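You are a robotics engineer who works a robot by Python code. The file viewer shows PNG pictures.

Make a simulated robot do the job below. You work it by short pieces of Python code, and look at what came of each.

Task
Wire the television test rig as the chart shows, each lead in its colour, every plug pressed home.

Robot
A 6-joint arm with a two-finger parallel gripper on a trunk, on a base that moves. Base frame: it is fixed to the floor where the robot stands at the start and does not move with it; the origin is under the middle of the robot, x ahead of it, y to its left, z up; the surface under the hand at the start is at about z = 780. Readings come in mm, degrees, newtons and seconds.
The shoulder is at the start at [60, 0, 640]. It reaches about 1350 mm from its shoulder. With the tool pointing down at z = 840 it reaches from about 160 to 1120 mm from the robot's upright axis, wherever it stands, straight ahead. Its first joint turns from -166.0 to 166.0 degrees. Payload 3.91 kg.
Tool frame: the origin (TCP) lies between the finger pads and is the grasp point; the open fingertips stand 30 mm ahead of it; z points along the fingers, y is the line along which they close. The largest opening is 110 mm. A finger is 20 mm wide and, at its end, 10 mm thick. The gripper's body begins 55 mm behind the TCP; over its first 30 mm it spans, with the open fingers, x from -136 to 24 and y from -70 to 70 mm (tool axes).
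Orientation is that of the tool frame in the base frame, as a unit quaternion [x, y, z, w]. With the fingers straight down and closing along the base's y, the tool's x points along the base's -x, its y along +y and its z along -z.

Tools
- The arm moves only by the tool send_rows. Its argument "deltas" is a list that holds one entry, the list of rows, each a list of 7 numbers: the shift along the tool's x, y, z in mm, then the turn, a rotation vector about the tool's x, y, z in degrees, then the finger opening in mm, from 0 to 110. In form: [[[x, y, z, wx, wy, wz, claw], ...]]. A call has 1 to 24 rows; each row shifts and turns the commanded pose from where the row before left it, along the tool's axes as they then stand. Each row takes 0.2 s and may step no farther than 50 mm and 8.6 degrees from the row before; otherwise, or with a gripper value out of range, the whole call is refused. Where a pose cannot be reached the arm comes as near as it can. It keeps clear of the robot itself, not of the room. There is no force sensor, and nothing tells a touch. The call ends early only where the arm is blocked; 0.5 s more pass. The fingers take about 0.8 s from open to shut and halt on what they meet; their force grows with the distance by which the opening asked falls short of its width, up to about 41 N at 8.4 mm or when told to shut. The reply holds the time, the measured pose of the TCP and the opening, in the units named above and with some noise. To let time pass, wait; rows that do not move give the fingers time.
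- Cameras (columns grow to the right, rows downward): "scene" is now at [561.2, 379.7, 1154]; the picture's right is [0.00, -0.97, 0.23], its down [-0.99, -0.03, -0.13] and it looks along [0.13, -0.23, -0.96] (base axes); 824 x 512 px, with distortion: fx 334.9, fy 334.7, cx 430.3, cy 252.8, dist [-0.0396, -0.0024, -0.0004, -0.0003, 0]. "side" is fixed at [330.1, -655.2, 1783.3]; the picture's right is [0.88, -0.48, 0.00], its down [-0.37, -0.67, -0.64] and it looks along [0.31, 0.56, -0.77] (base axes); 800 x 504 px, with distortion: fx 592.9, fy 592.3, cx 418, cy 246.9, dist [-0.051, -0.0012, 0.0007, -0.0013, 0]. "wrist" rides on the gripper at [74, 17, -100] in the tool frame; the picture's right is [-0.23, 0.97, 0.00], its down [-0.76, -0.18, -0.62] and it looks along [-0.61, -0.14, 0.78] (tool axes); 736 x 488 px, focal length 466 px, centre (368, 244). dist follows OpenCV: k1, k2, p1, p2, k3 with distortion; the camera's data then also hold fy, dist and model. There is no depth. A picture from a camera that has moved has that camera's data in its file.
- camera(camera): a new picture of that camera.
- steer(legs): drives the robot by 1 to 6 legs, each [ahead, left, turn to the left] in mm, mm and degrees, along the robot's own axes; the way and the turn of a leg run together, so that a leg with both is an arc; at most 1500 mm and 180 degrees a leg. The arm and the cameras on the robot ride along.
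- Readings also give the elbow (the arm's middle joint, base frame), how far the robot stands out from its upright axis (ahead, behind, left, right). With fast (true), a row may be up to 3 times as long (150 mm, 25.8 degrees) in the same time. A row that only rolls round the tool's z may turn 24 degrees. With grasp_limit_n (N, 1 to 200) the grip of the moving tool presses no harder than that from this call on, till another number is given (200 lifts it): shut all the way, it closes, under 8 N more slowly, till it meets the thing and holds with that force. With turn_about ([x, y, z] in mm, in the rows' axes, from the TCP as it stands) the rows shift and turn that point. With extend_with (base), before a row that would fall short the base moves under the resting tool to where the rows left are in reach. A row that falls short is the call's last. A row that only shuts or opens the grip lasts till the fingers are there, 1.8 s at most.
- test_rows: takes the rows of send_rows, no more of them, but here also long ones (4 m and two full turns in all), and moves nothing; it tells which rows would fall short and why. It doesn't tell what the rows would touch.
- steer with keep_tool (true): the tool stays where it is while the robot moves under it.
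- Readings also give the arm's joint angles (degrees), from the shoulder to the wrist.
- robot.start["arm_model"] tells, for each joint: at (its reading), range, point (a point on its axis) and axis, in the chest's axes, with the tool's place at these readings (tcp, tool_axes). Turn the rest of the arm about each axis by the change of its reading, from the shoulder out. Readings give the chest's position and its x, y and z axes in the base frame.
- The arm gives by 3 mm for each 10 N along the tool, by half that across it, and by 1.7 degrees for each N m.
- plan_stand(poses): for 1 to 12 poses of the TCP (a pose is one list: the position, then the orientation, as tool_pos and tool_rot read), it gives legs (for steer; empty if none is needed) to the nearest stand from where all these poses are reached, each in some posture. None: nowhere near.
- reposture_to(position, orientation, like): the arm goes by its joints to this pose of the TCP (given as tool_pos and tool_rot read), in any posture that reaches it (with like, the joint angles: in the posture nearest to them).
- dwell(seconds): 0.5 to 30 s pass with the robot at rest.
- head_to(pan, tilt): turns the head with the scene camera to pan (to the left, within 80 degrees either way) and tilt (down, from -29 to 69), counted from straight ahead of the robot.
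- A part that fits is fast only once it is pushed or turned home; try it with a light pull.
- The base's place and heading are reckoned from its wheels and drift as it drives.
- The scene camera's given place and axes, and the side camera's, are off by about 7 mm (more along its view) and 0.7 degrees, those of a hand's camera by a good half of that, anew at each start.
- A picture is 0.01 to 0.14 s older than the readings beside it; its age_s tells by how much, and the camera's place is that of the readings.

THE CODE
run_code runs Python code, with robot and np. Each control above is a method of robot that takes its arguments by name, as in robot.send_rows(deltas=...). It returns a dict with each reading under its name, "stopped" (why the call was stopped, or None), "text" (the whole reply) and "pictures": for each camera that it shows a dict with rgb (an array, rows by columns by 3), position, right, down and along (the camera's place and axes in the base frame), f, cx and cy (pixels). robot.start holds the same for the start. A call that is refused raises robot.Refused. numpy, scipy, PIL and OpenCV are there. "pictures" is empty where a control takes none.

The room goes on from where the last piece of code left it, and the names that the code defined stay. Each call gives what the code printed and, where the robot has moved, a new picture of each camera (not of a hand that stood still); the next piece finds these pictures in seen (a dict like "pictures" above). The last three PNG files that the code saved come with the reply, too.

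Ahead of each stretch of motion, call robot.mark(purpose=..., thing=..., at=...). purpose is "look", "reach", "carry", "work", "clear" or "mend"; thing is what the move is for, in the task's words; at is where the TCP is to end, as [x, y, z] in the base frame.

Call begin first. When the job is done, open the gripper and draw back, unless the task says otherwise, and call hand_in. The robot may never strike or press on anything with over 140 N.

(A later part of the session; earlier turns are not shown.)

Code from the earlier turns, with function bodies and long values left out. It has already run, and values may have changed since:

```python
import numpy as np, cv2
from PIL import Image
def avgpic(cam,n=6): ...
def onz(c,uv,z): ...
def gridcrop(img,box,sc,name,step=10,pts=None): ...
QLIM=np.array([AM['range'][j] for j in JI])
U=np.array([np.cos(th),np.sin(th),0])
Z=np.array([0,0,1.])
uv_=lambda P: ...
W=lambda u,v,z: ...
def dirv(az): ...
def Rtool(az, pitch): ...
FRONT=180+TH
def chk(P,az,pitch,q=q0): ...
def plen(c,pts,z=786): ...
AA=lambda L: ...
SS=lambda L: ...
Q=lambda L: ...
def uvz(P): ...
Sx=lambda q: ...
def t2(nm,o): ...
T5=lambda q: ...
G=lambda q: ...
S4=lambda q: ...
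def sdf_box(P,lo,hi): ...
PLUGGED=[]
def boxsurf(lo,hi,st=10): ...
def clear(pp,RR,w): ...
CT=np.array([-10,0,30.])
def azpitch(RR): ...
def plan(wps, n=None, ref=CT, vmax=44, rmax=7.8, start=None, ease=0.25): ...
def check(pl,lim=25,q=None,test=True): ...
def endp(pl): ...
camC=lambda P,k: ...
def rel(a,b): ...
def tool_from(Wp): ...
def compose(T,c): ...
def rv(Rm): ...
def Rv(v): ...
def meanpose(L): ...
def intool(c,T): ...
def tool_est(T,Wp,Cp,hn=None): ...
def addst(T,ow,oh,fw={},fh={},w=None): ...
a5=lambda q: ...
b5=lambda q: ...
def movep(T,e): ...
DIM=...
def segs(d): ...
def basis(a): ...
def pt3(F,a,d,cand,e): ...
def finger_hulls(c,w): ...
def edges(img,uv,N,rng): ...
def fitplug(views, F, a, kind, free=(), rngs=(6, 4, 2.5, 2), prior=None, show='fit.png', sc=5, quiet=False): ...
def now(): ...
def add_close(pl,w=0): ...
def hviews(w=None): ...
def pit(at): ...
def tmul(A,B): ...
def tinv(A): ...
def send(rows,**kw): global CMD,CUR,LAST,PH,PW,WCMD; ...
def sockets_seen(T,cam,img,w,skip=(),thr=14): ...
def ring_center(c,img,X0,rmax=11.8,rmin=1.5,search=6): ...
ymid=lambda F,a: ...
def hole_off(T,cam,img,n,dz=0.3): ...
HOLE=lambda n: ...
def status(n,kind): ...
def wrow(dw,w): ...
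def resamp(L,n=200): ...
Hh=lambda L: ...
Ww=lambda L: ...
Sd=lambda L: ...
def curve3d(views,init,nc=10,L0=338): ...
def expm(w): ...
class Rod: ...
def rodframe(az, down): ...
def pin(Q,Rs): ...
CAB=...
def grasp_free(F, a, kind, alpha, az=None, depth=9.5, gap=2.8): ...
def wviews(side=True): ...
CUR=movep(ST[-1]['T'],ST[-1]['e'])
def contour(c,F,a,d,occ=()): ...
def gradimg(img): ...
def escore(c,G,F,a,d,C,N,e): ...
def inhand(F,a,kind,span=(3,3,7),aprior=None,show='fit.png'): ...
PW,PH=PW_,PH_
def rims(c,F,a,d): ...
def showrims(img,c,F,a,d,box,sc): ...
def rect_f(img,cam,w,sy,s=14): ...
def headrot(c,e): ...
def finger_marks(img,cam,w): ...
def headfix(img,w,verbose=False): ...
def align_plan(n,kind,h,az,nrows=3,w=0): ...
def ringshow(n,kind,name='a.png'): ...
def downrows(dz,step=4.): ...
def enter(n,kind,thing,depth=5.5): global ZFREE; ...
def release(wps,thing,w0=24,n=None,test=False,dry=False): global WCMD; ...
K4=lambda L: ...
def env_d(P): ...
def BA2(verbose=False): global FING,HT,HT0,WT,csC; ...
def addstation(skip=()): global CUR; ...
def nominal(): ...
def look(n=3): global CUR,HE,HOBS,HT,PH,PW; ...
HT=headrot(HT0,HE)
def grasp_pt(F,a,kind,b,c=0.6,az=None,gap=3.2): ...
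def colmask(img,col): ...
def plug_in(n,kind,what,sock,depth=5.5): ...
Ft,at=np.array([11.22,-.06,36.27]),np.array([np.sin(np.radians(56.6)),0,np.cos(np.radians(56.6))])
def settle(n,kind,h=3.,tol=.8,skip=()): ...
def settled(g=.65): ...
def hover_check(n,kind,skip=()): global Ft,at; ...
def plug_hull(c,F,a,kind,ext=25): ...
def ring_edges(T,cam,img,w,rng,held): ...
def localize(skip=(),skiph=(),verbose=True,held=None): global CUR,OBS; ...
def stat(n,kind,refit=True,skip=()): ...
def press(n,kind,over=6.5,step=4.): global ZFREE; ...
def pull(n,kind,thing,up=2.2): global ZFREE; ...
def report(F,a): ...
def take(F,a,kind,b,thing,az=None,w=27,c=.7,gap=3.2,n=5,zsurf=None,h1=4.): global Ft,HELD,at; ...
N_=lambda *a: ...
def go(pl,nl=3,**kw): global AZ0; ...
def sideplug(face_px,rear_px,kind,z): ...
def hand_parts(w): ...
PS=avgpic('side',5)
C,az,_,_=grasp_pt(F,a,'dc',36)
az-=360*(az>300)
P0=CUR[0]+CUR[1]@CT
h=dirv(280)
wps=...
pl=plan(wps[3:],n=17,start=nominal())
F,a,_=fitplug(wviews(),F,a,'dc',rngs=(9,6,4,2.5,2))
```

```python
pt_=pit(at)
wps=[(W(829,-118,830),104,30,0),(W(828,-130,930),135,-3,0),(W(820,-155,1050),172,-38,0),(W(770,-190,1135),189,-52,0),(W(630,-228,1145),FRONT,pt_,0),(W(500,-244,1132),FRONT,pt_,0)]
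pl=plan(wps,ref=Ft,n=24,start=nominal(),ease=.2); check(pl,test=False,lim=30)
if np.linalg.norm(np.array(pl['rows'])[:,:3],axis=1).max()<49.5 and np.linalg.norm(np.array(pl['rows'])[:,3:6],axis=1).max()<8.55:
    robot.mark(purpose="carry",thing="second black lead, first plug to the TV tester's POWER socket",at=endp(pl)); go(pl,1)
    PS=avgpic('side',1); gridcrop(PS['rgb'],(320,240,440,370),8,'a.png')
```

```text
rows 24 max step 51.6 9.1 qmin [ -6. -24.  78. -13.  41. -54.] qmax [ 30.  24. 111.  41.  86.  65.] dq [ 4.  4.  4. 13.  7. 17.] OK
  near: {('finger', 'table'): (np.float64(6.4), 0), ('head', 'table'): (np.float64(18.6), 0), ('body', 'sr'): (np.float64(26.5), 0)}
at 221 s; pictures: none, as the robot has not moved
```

```python
pl=plan(wps[:3]+[(W(775,-188,1135),FRONT,pt_,0)],ref=Ft,n=22,start=nominal(),ease=.2); check(pl,test=False,lim=30)
robot.mark(purpose="carry",thing="second black lead, first plug to the TV tester's POWER socket",at=endp(pl)); go(pl,1)
pl=plan([(W(630,-228,1143),FRONT,pt_,0),(W(500,-244,1132),FRONT,pt_,0)],ref=Ft,n=16,start=nominal(),ease=.45); check(pl,test=False,lim=30)
robot.mark(purpose="carry",thing="second black lead, first plug to the TV tester's POWER socket",at=endp(pl)); go(pl,1)
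PS=avgpic('side',1); gridcrop(PS['rgb'],(320,240,440,370),8,'a.png')
```

```text
rows 22 max step 27.5 7.3 qmin [ -6.  -4.  78. -13.  40. -29.] qmax [ 6. 24. 94. 33. 86. 65.] dq [ 3.  2.  3.  9.  5. 11.] OK
  near: {('finger', 'table'): (np.float64(5.5), 0), ('head', 'table'): (np.float64(17.6), 0), ('body', 'sr'): (np.float64(26.0), 0), ('head', 'board'): (np.float64(29.7), 0)}
t 225.7 pos [ 772.73  -25.86 1162.65] err [-0.19  0.44 -1.12] vs cmd [-1.79 -0.36  0.28] rot err [ 0.18 -0.27 -0.25] w 10.9 q [  6.3  -4.2  94.   23.7  39.4 -29.5]
rows 16 max step 31.1 0.0 qmin [  6. -24.  94.  24.  40. -54.] qmax [ 30.  -4. 111.  41.  56. -30.] dq [3. 2. 2. 2. 2. 3.] OK
  near: {}
t 230.1 pos [ 514.79 -139.01 1160.56] err [-1.   -0.25 -0.21] vs cmd [-2.6  -1.05  1.19] rot err [ 0.2   0.15 -0.2 ] w 10.9 q [ 30.8 -24.6 110.8  41.6  56.3 -54.4]
at 231 s; pictures: scene, wrist, side, a.png
```

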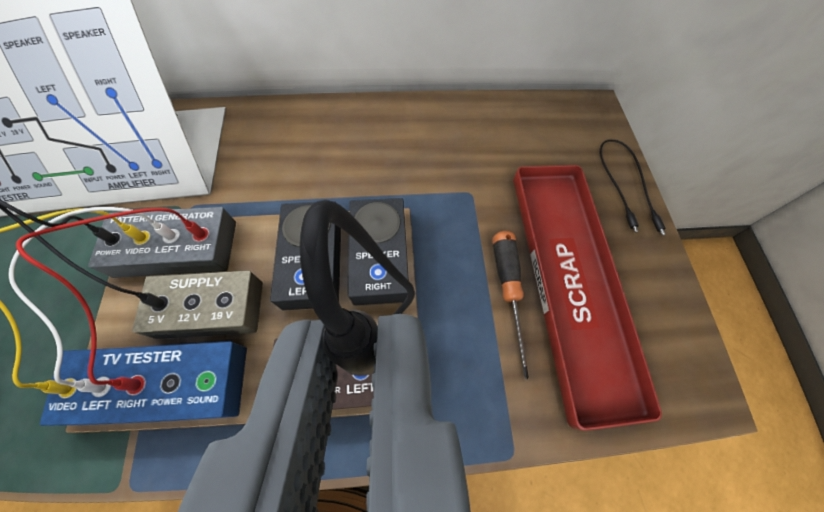

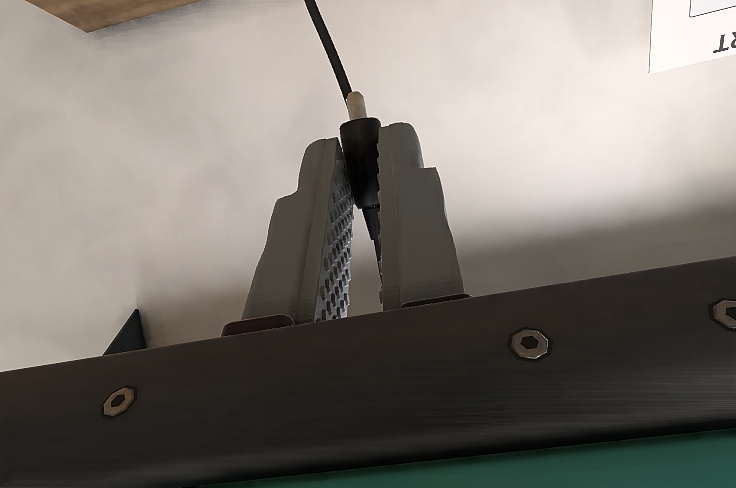

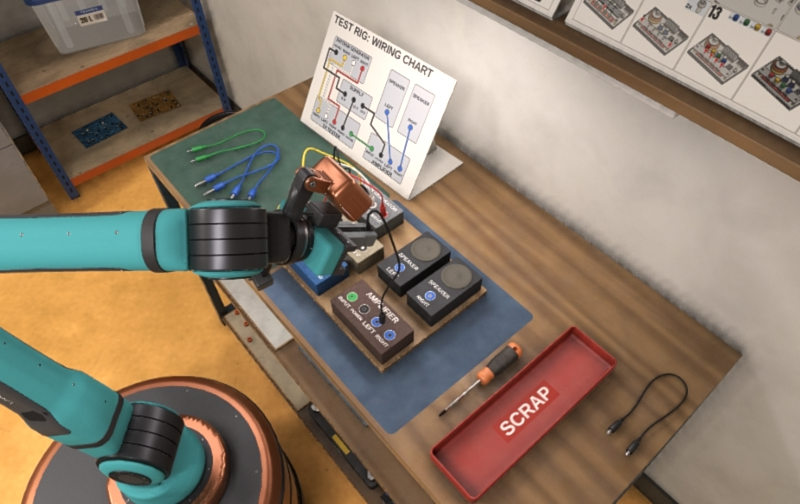

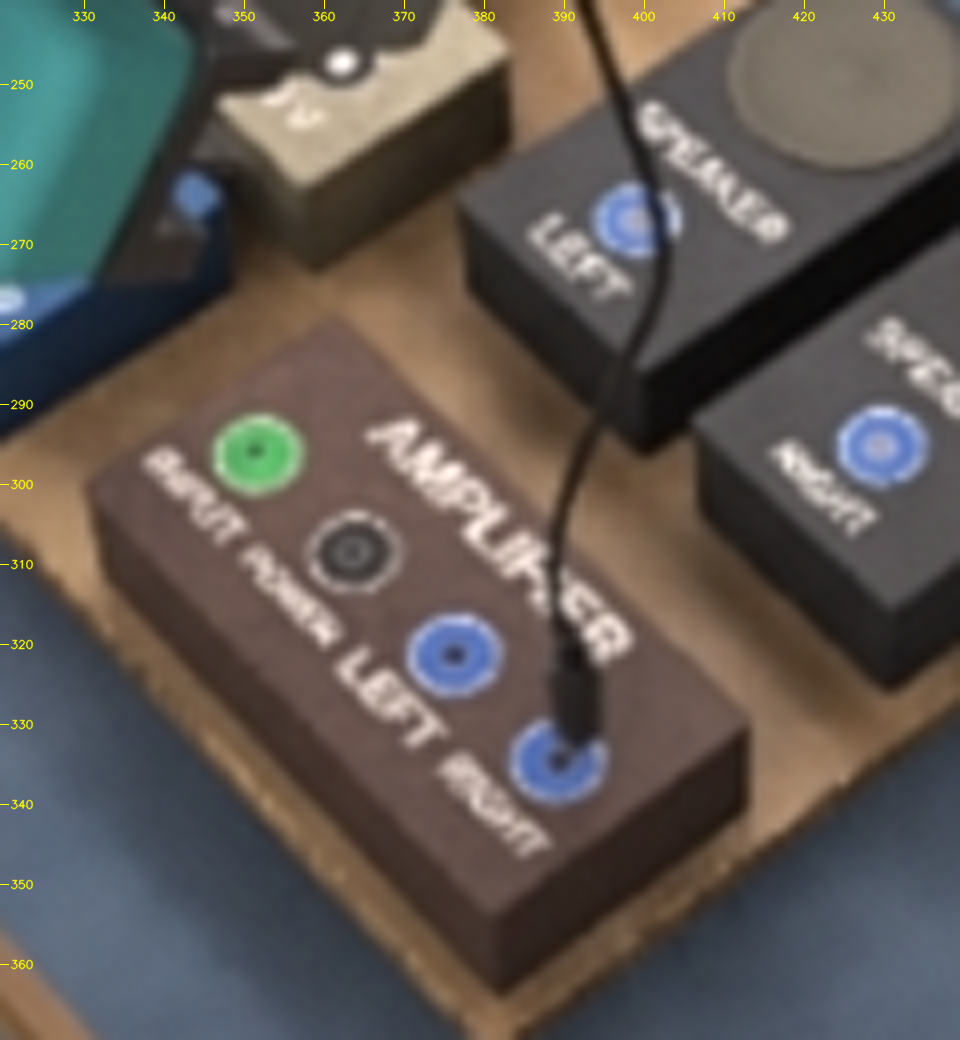

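```python
hov=HOLE('tvP')+Z*(DIM['dc']['lp']+6.5)
wps=[(W(506,-229,1098),FRONT,pt_,0),(W(511,-177,1068),FRONT,pt_,0),(W(516,-117,1024),FRONT,pt_,0),(W(521,-59,962),FRONT,pt_,0),(W(524,-11,892),FRONT,pt_,0),(hov,FRONT,pt_,0)]
pl=plan(wps,ref=Ft,n=22,start=nominal(),ease=.3); check(pl,test=False,lim=20)
robot.mark(purpose="carry",thing="second black lead, first plug to the TV tester's POWER socket",at=endp(pl)); go(pl)
hover_check('tvP','dc')
```

```text
rows 22 max step 24.7 0.0 qmin [-16. -32. 111. -16.  12. -55.] qmax [ 30. -25. 143.  42.  56.  18.] dq [4. 1. 2. 6. 3. 7.] OK
  near: {('finger', 'plug_tvR'): (np.float64(18.4), 21), ('finger', 'tv'): (np.float64(19.3), 21)}
t 236.5 pos [486.51 111.23 880.63] err [-1.13  0.99  0.19] vs cmd [-2.73  0.19  1.59] rot err [ 0.25  0.08 -0.19] w 10.9 q [-16.3 -28.7 142.9 -16.4  12.1  18.8]
grid [ 9.19 -0.07 36.49] 55.3 1.57 refined [ 9.22  0.12 36.34] 55.5 yaw 0.5
loc [ 0.22  0.48 -0.64 -0.04 -0.05 -0.04] pts [191, 394] med px 0.22 inl 0.93 bias [-0.05 -0.06] ['amI', 'amP', 'pgL', 'pgP', 'pgR', 'pgV', 's12', 's19', 's5', 'spL', 'spR', 'tvL', 'tvP', 'tvR', 'tvS', 'tvV']
tip-hole uvz [-1.45  1.97  6.14] face [-1.25  1.84 15.74] lean deg [-1.16  0.73]
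at 237 s; pictures: scene, wrist, side, fit.png, a.png
```

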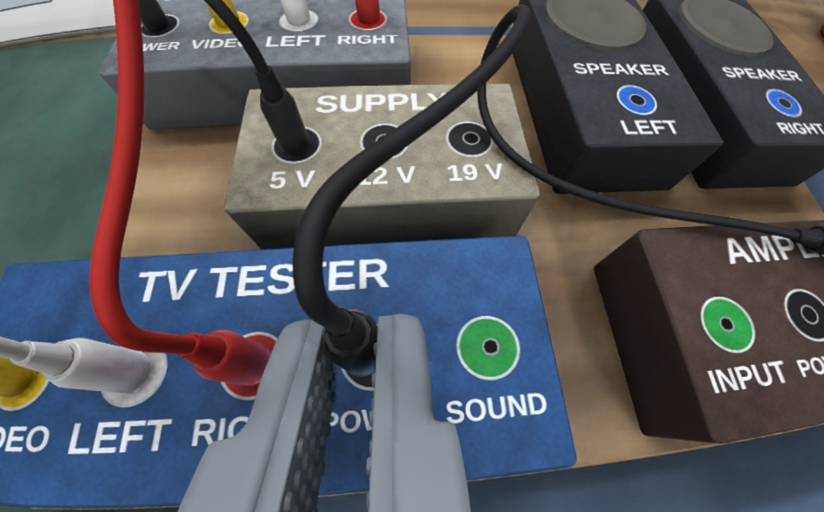

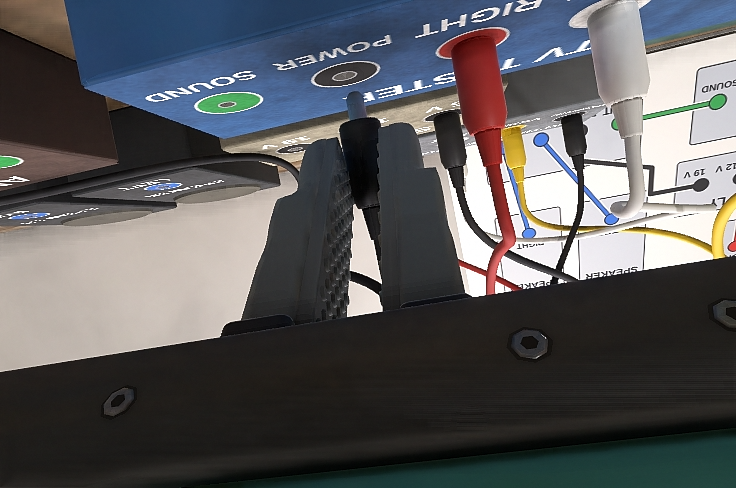

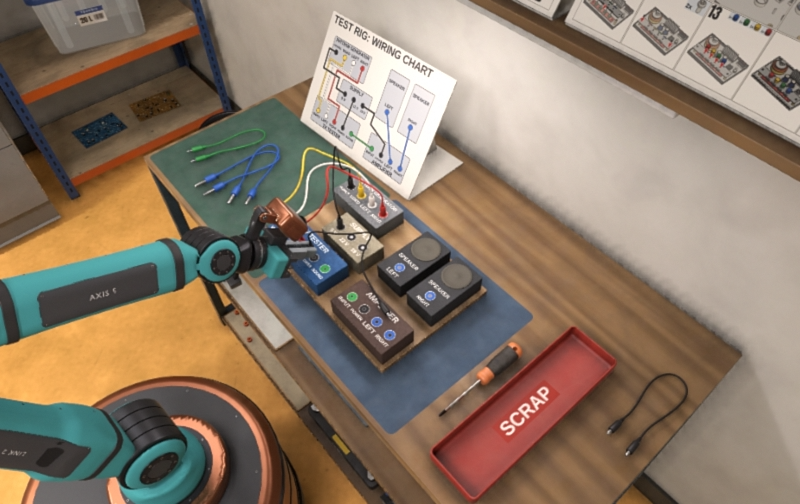

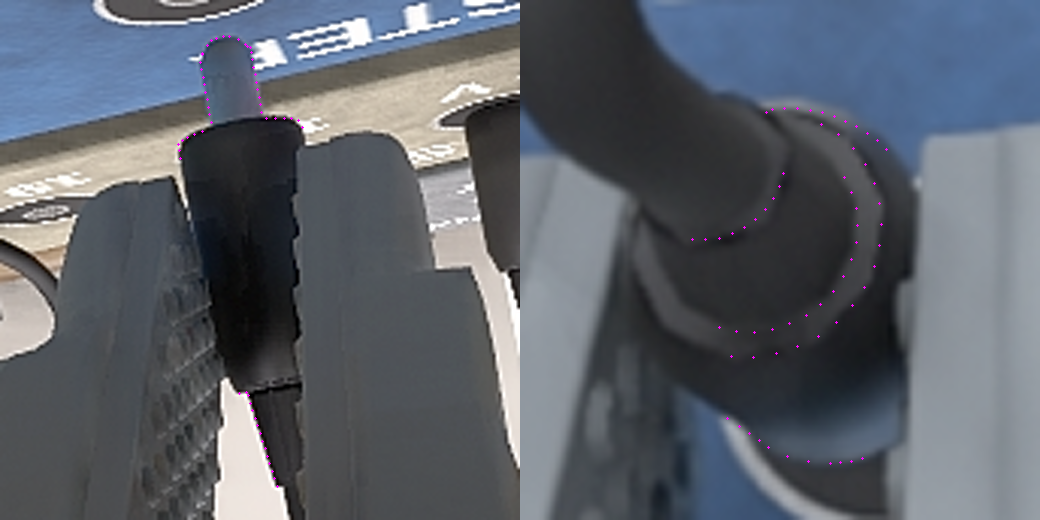

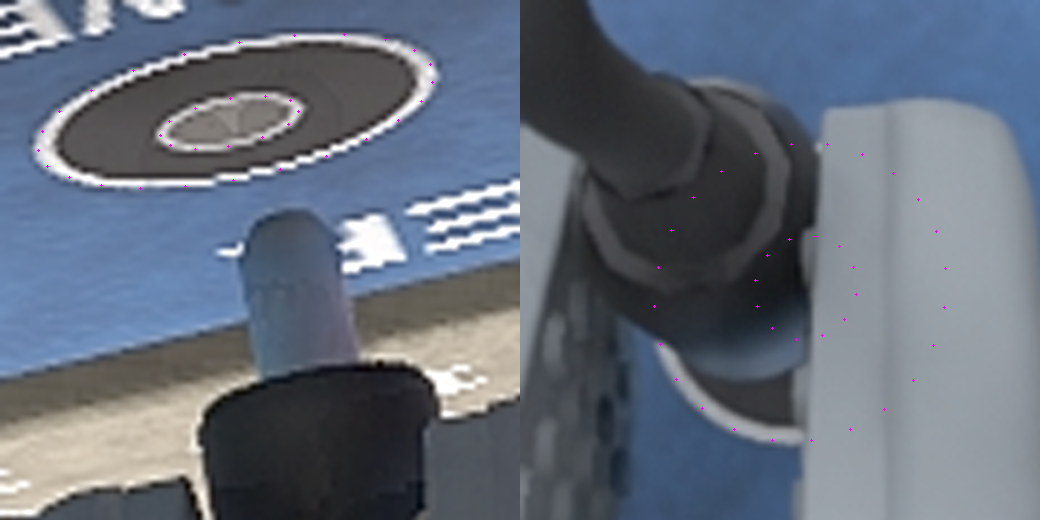

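```python
ok=plug_in('tvP','dc','black',"the TV tester's POWER socket")
PS=avgpic('side',5); gridcrop(PS['rgb'],(290,210,420,340),8,'b.png')
```

```text
tip-hole uvz [-1.45  1.97  6.14] face [-1.25  1.84 15.74] lean deg [-1.16  0.73]
tip-hole uvz [-0.29  0.4   2.26] face [-0.1   0.28 11.86] lean deg [-1.18  0.74]
tip-hole uvz [-0.29  0.4   2.26] face [-0.1   0.28 11.86] lean deg [-1.18  0.74]
  grip shift [ 0.2 -0.  -0.2] turn -1.1
tip-hole uvz [ 0.22  0.07 -2.37] face [ 0.38 -0.06  7.23] lean deg [-0.96  0.78]
  give 3.1
  grip shift [ 0.1  0.1 -0.2] turn -1.1
tip-hole uvz [ 0.09  0.15 -9.17] face [0.2  0.02 0.43] lean deg [-0.67  0.79]
  give 6.9
  grip shift [ 0.2  0.  -0.3] turn -1.1
tip-hole uvz [ 0.08  0.14 -9.02] face [0.39 0.03 0.58] lean deg [-1.85  0.7 ]
  give -1.6
HOME
at 240 s; pictures: scene, wrist, side, a.png, b.png
```

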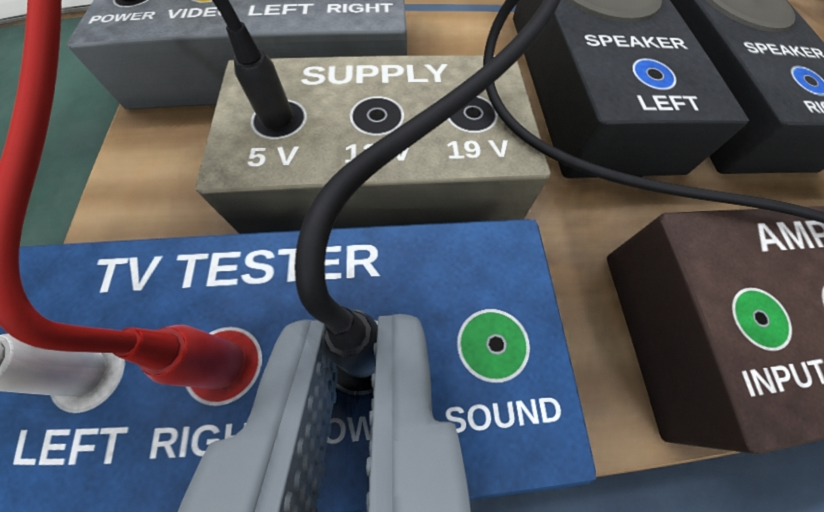

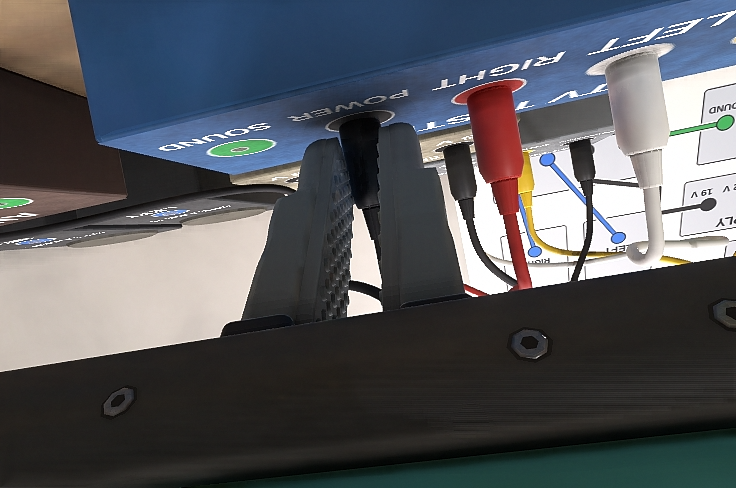

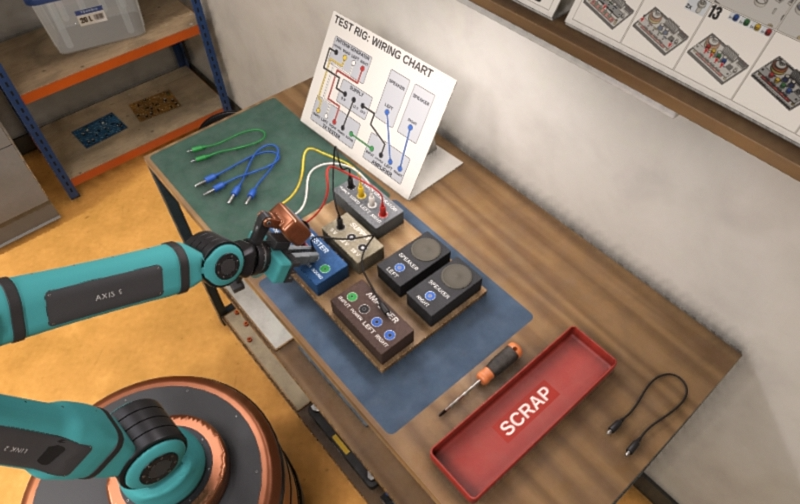

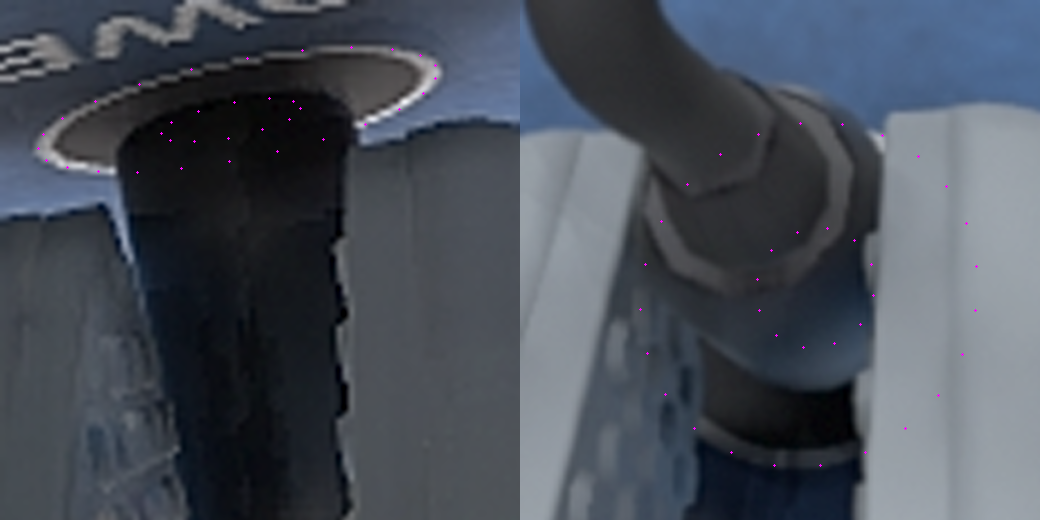

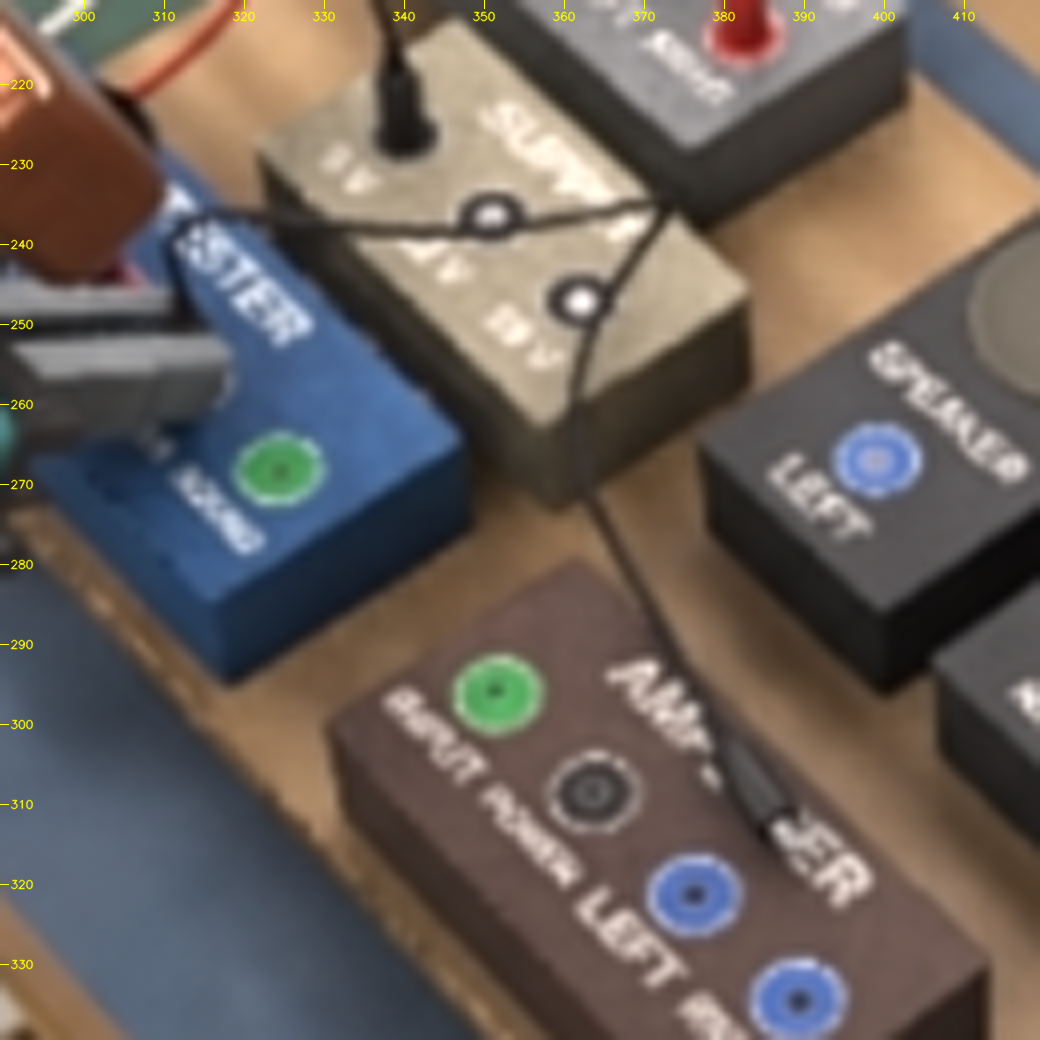

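```python
PLUGGED.append('tvP'); HELD=None
F,a=sideplug((386,311.5),(379.8,302),'dc',841.8)
CAB['black2']=resamp([W(525,7,872),W(534,5,897),W(560,-8,893),W(600,-30,888),W(630,-45,878),W(628,-45,848),W(600,-62,838),W(575,-110,840)],60)
C,az,_,_=grasp_pt(F,a,'dc',36,az=272)
P0=CUR[0]+CUR[1]@CT
wps=[(P0-42*U+27*Z,FRONT,-52,24),(W(470,-30,925),200,-30,30),(W(515,-145,928),240,6,30),(C+Z*42,az,36,30)]
pl=release(wps,"",n=23,dry=True,w0=22)
Rm=Rtool(az,36); o=clear(C-Rm@CT,Rm,26); print({k:round(v,1) for k,v in o.items() if v<25})
```

```text
plug uvz [ 551.17 -199.21  841.8 ] heading 267.6 up -0.0
rows 24 max step 25.2 7.5 qmin [-17. -34. 111. -37.  11. -72.] qmax [  4.  -5. 144.  10.  82.  21.] dq [ 3.  3.  4.  9. 10. 11.] OK
  near: {('finger', 'plug_tvP'): (np.float64(2.4), 0), ('finger', 'tv'): (np.float64(3.7), 0), ('finger', 'plug_tvR'): (np.float64(6.8), 0), ('finger', 'cab_black2'): (np.float64(10.7), 0), ('finger', 'cab_red'): (np.float64(16.2), 0), ('head', 'cab_black2'): (np.float64(24.3), 23)}
{('finger', 'am'): np.float64(0.6), ('head', 'su'): np.float64(21.3), ('head', 'tv'): np.float64(21.8), ('head', 'am'): np.float64(17.5), ('head', 'sl'): np.float64(13.0), ('head', 'cab_black2'): np.float64(-0.8), ('bracket', 'cab_black2'): np.float64(5.1)}
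at 240 s; pictures: none, as the robot has not moved
```

```python
C,az,_,_=grasp_pt(F,a,'dc',36,az=276)
wps[-1]=(C+Z*42,az,36,30); wps[-2]=(W(515,-145,928),243,6,30)
pl=release(wps,"",n=23,dry=True,w0=22)
robot.mark(purpose="reach",thing="second black lead's second plug",at=endp(pl)); go(pl); localize()
F,a,_=fitplug(wviews(),F,a,'dc',rngs=(9,6,4,2.5,2)); report(F,a)
```

```text
rows 24 max step 25.5 7.7 qmin [-17. -34. 112. -38.  11. -75.] qmax [  4.  -6. 144.  10.  82.  21.] dq [ 3.  3.  4.  9. 10. 11.] OK
  near: {('finger', 'plug_tvP'): (np.float64(2.4), 0), ('finger', 'tv'): (np.float64(3.7), 0), ('finger', 'plug_tvR'): (np.float64(6.8), 0), ('finger', 'cab_black2'): (np.float64(10.7), 0), ('finger', 'cab_red'): (np.float64(16.2), 0), ('head', 'cab_black2'): (np.float64(23.6), 23)}
t 245.8 pos [581.31 -49.93 911.11] err [1.13 0.33 2.86] vs cmd [-0.66  0.38  0.54] rot err [ 0.25 -0.76  0.07] w 29.9 q [ -7.7  -6.3 117.5 -37.8  73.1 -75.3]
loc [-0.51 -0.34  0.   -0.15  0.12  0.16] pts [91, 153] med px 0.29 inl 0.86 bias [-0.45 -0.05] ['amI', 'amL', 'amP', 'amR', 'spR']
fit F [580.29 -82.81 841.41] axis [ 0.03 -1.    0.01] n [103, 144] med res px 0.26 {}
plug uvz [ 549.99 -202.75  841.41] heading 271.8 up 0.3
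at 246 s; pictures: scene, wrist, side, fit.png
```

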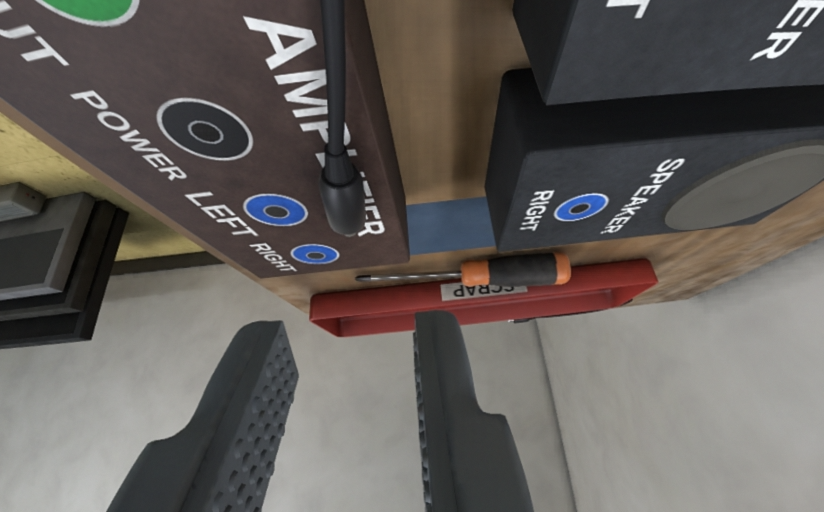

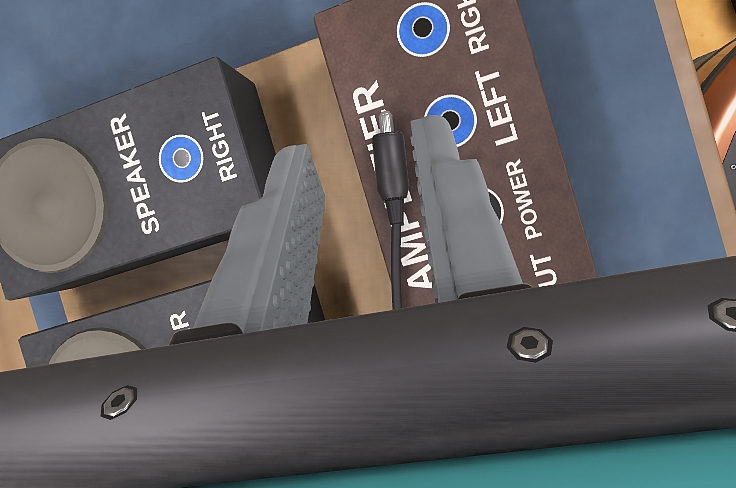

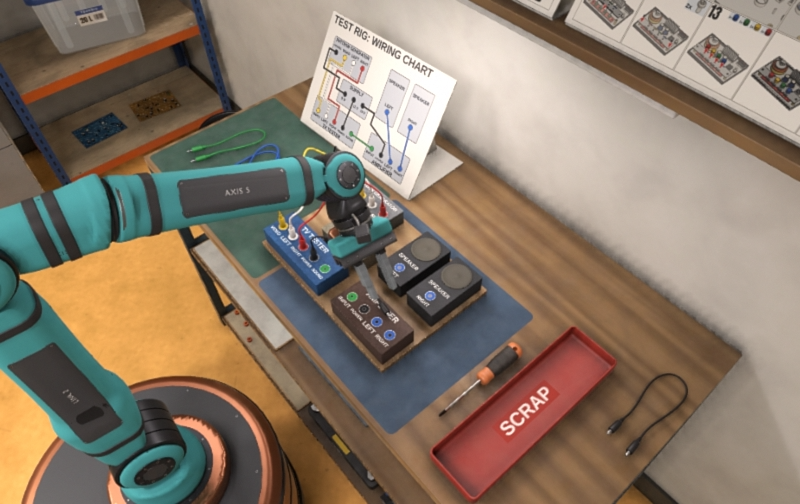

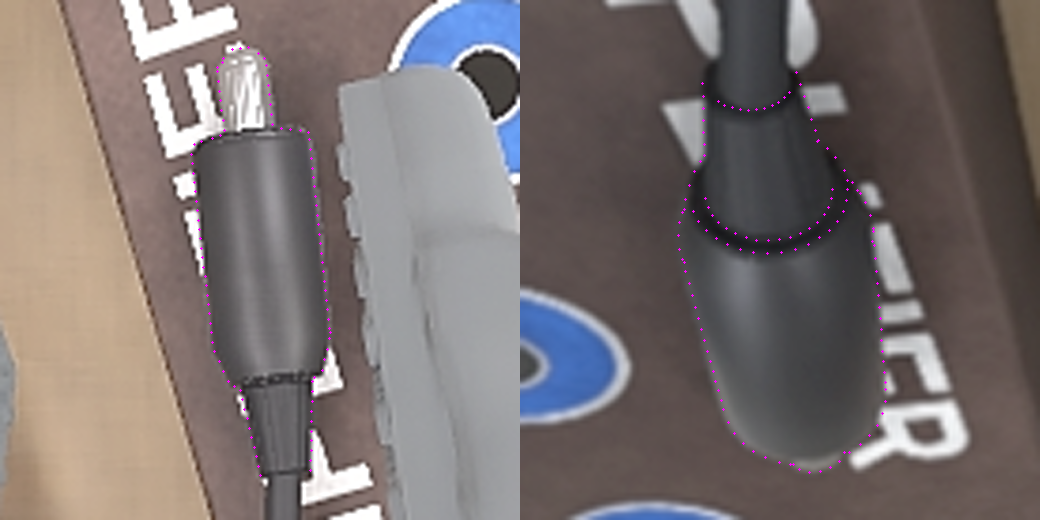

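```python
take(F,a,'dc',36,"second black lead's second plug",az=275,w=22,c=0.3)
```

```text
rows 5 max step 11.1 0.4 qmin [ -8.  -6. 118. -38.  71. -75.] qmax [ -8.  -4. 120. -38.  73. -72.] dq [0. 0. 1. 0. 1. 1.] OK
  near: {('head', 'cab_black2'): (np.float64(1.6), 3), ('finger', 'am'): (np.float64(3.8), 4), ('bracket', 'cab_black2'): (np.float64(3.8), 4)}
t 247.3 pos [578.76 -52.11 870.15] err [0.03 1.83 0.66] vs cmd [-1.46  1.63  1.45] rot err [ 0.09 -0.02 -0.03] w 22.5 q [ -7.6  -4.8 120.5 -38.4  70.7 -72.2]
seen shift [1.14 1.12 2.68]
last step [ 0.68 -0.87 -3.17]
grid [10.49  0.   38.49] 59.8 1.23 refined [11.01 -0.49 37.74] 61.2 yaw -0.4
w 0.0 corner gap 4.6 depth 3.3
at 250 s; pictures: scene, wrist, side, fit2.png, fit.png
```

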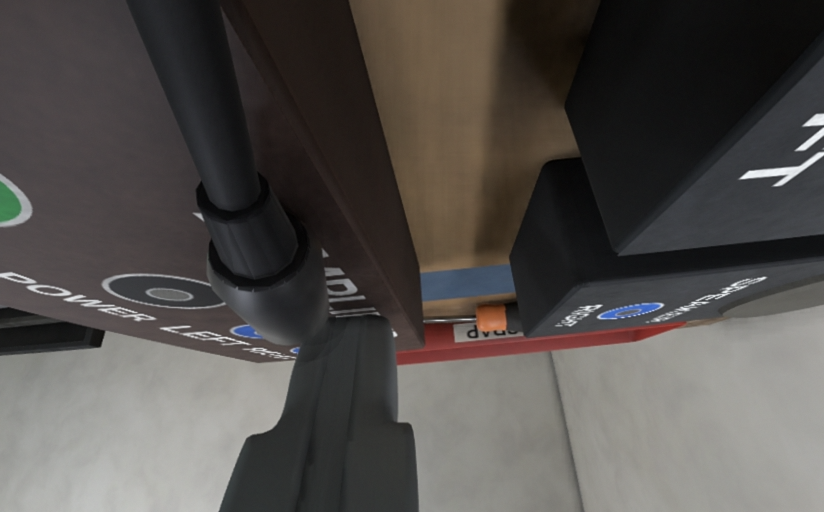

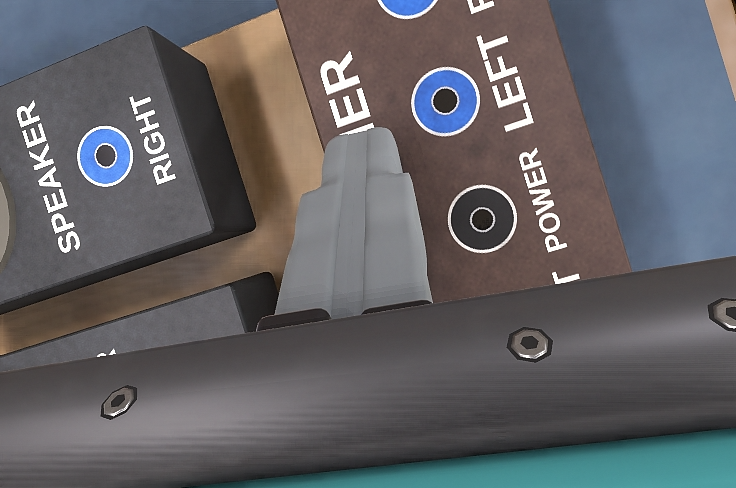

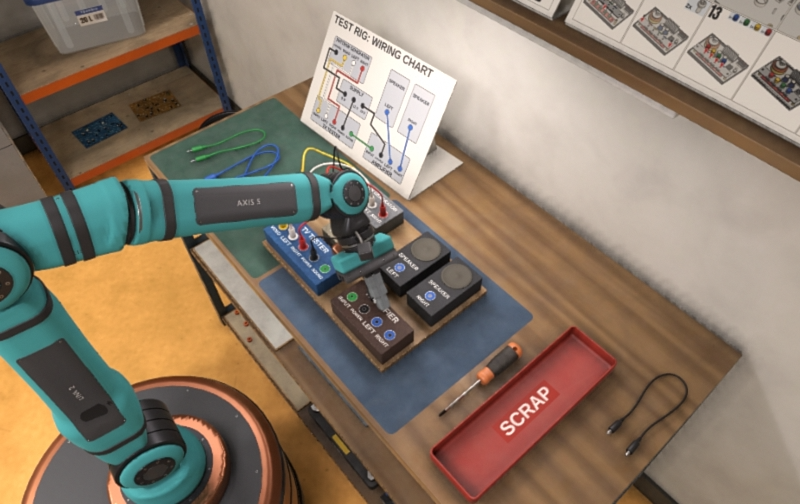

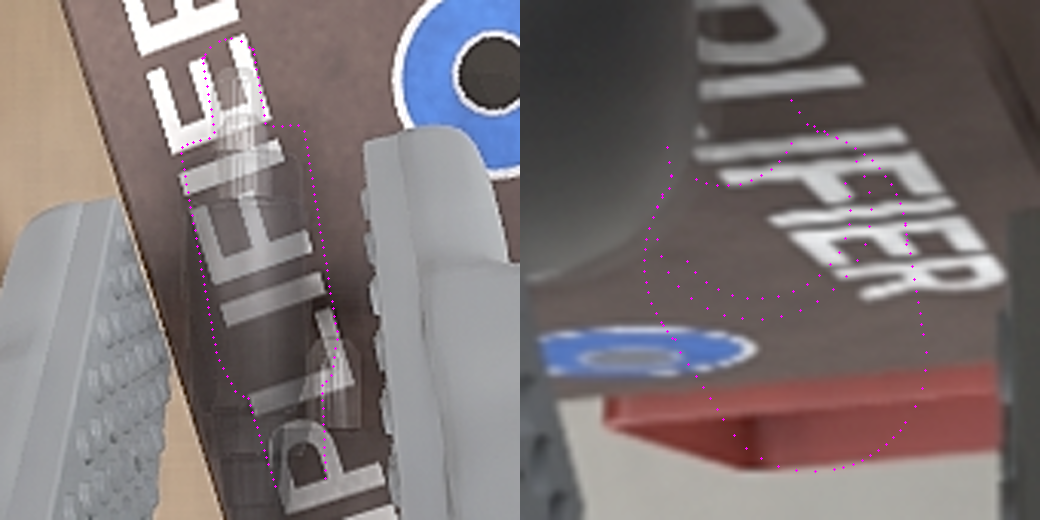

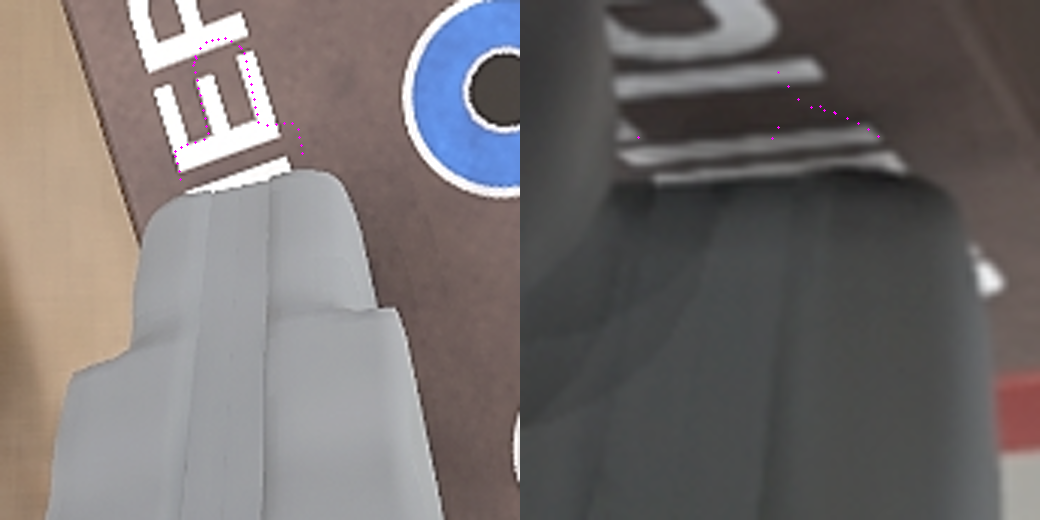

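```python
HELD=None
look(3); localize()
Image.fromarray((255*(PH['rgb']/255.)**.7).astype(np.uint8)).save('a.png')
PS=avgpic('side',5); gridcrop(PS['rgb'],(290,210,420,340),8,'b.png')
print(uv_(CUR[0]+CUR[1]@CT))
```

```text
loc [ 0.16  0.23 -0.04 -0.21 -0.17  0.15] pts [118, 78] med px 0.27 inl 0.78 bias [-0.55  0.99] ['amL', 'amP', 'amR', 'spR']
[ 554.12 -182.98  837.12]
at 250 s; pictures: a.png, b.png
```

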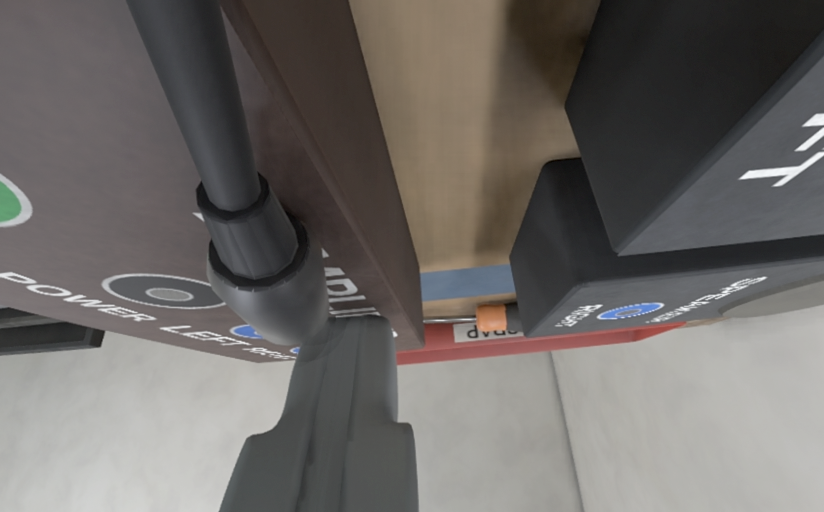

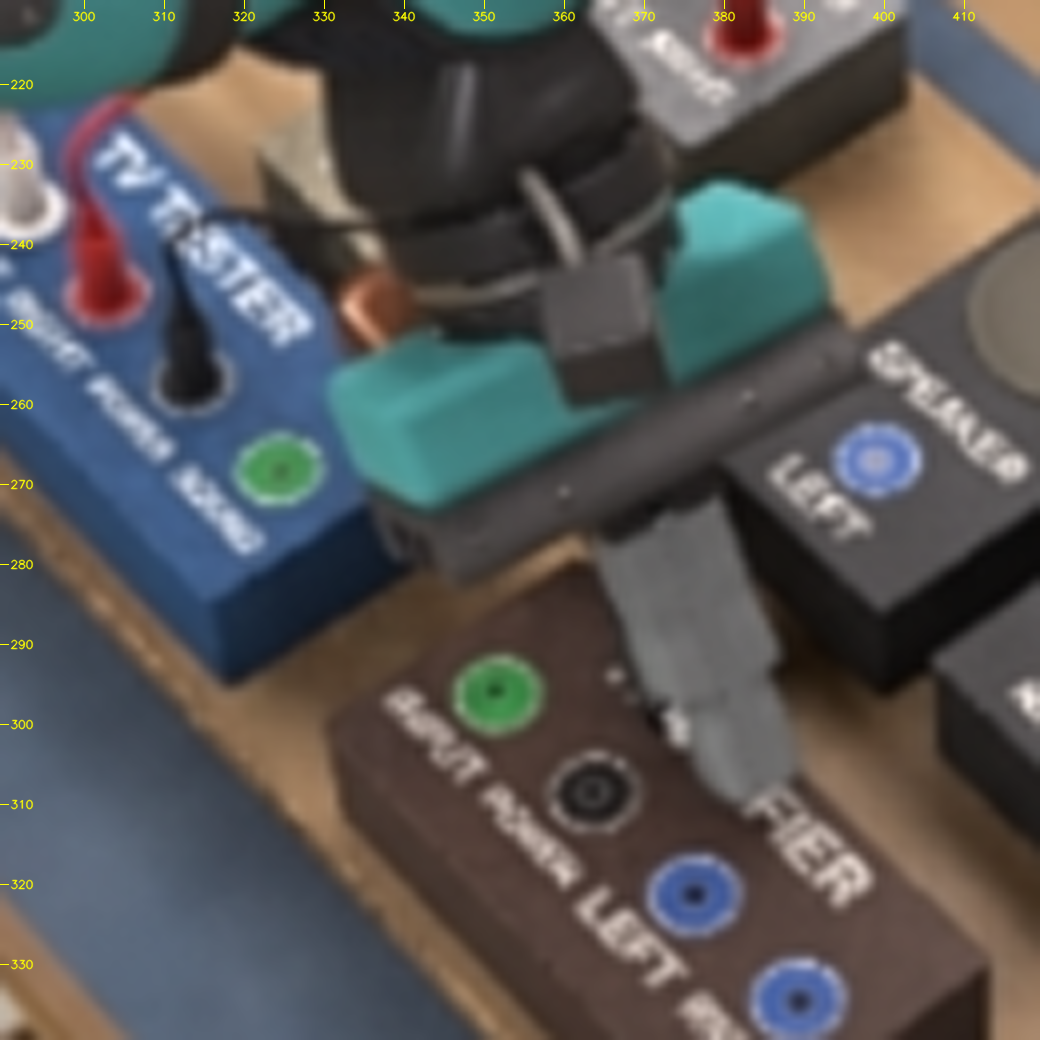

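```python
cH=compose(CUR,HT)
Pq=onz(cH,[(228,198),(256,250)],841.8); print(uv_(Pq[0]),uv_(Pq[1]))
a=(Pq[1]-Pq[0])/np.linalg.norm(Pq[1]-Pq[0]); F=Pq[0]+a*35.8
F,a,_=fitplug(wviews()[1:],F,a,'dc',rngs=(12,8,5,3,2),prior=lambda F,a:[(F[2]-841.6)/.2,a[2]/.01]); report(F,a)
```

```text
[ 559.64 -126.66  841.8 ] [ 556.68 -136.1   841.8 ]
fit F [571.1  -41.84 842.4 ] axis [-0.07 -1.    0.05] n [196] med res px 0.53 {}
plug uvz [ 549.6  -160.76  842.4 ] heading 265.9 up 3.1
at 250 s; pictures: fit.png
```

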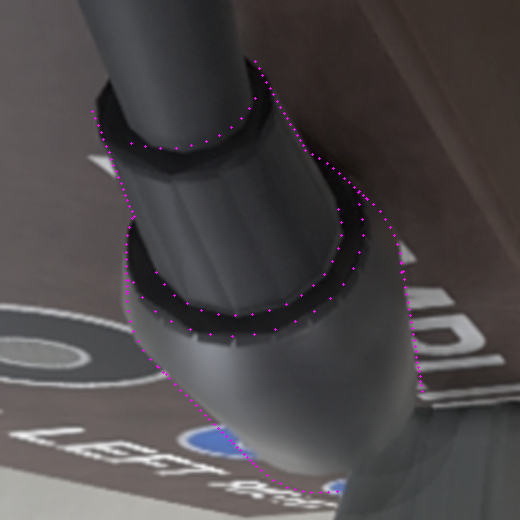

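```python
a[2]=0; a/=np.linalg.norm(a); F[2]=841.6
C,az,_,_=grasp_pt(F,a,'dc',35,az=274)
Rm=Rtool(az,35); o=clear(C-Rm@CT,Rm,26); print({k:round(v,1) for k,v in o.items() if v<25})
P0=CUR[0]+CUR[1]@CT
pl=plan([(P0+Z*24+W(0,3,0),275,36,16),(C+Z*42,az,35,26)],n=7,start=settled(.3)); check(pl,test=False)
robot.mark(purpose="mend",thing="second black lead's second plug, which slid back",at=endp(pl)); go(pl); localize()
F,a,_=fitplug(wviews(),F,a,'dc',rngs=(9,6,4,2.5,2)); report(F,a)
PS=avgpic('side',5); gridcrop(PS['rgb'],(290,210,420,340),8,'b.png')
```

```text
{('finger', 'am'): np.float64(0.4), ('finger', 'cab_black2'): np.float64(23.4), ('head', 'su'): np.float64(14.5), ('head', 'tv'): np.float64(11.5), ('head', 'plug_tvP'): np.float64(13.5), ('head', 'cab_black2'): np.float64(0.4), ('bracket', 'cab_black1'): np.float64(24.1), ('bracket', 'cab_black2'): np.float64(21.8)}
rows 7 max step 12.7 0.4 qmin [-12.  -6. 117. -39.  71. -73.] qmax [ -8.  -4. 120. -36.  77. -71.] dq [1. 0. 1. 1. 1. 1.] OK
  near: {('head', 'cab_black2'): (np.float64(1.3), 1), ('bracket', 'cab_black2'): (np.float64(4.8), 0), ('finger', 'am'): (np.float64(5.4), 0), ('bracket', 'cab_red'): (np.float64(10.2), 6), ('head', 'sl'): (np.float64(18.0), 0), ('head', 'am'): (np.float64(18.8), 0)}
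t 251.7 pos [572.63 -13.81 906.72] err [ 1.08 -0.5  -1.49] vs cmd [-0.65  0.45  0.08] rot err [ 0.28 -0.05 -0.25] w 26.2 q [-11.5  -5.8 117.2 -35.5  76.6 -71.2]
loc [ 0.19 -0.14  0.22  0.06  0.11  0.03] pts [117, 216] med px 0.3 inl 0.8 bias [-0.53 -0.01] ['amI', 'amL', 'amP', 'amR', 'spL', 'spR']
fit F [572.   -41.62 841.44] axis [-0.09 -1.    0.  ] n [101, 142] med res px 0.26 {}
plug uvz [ 550.53 -160.73  841.44] heading 264.9 up 0.1
at 252 s; pictures: scene, wrist, side, fit.png, b.png
```

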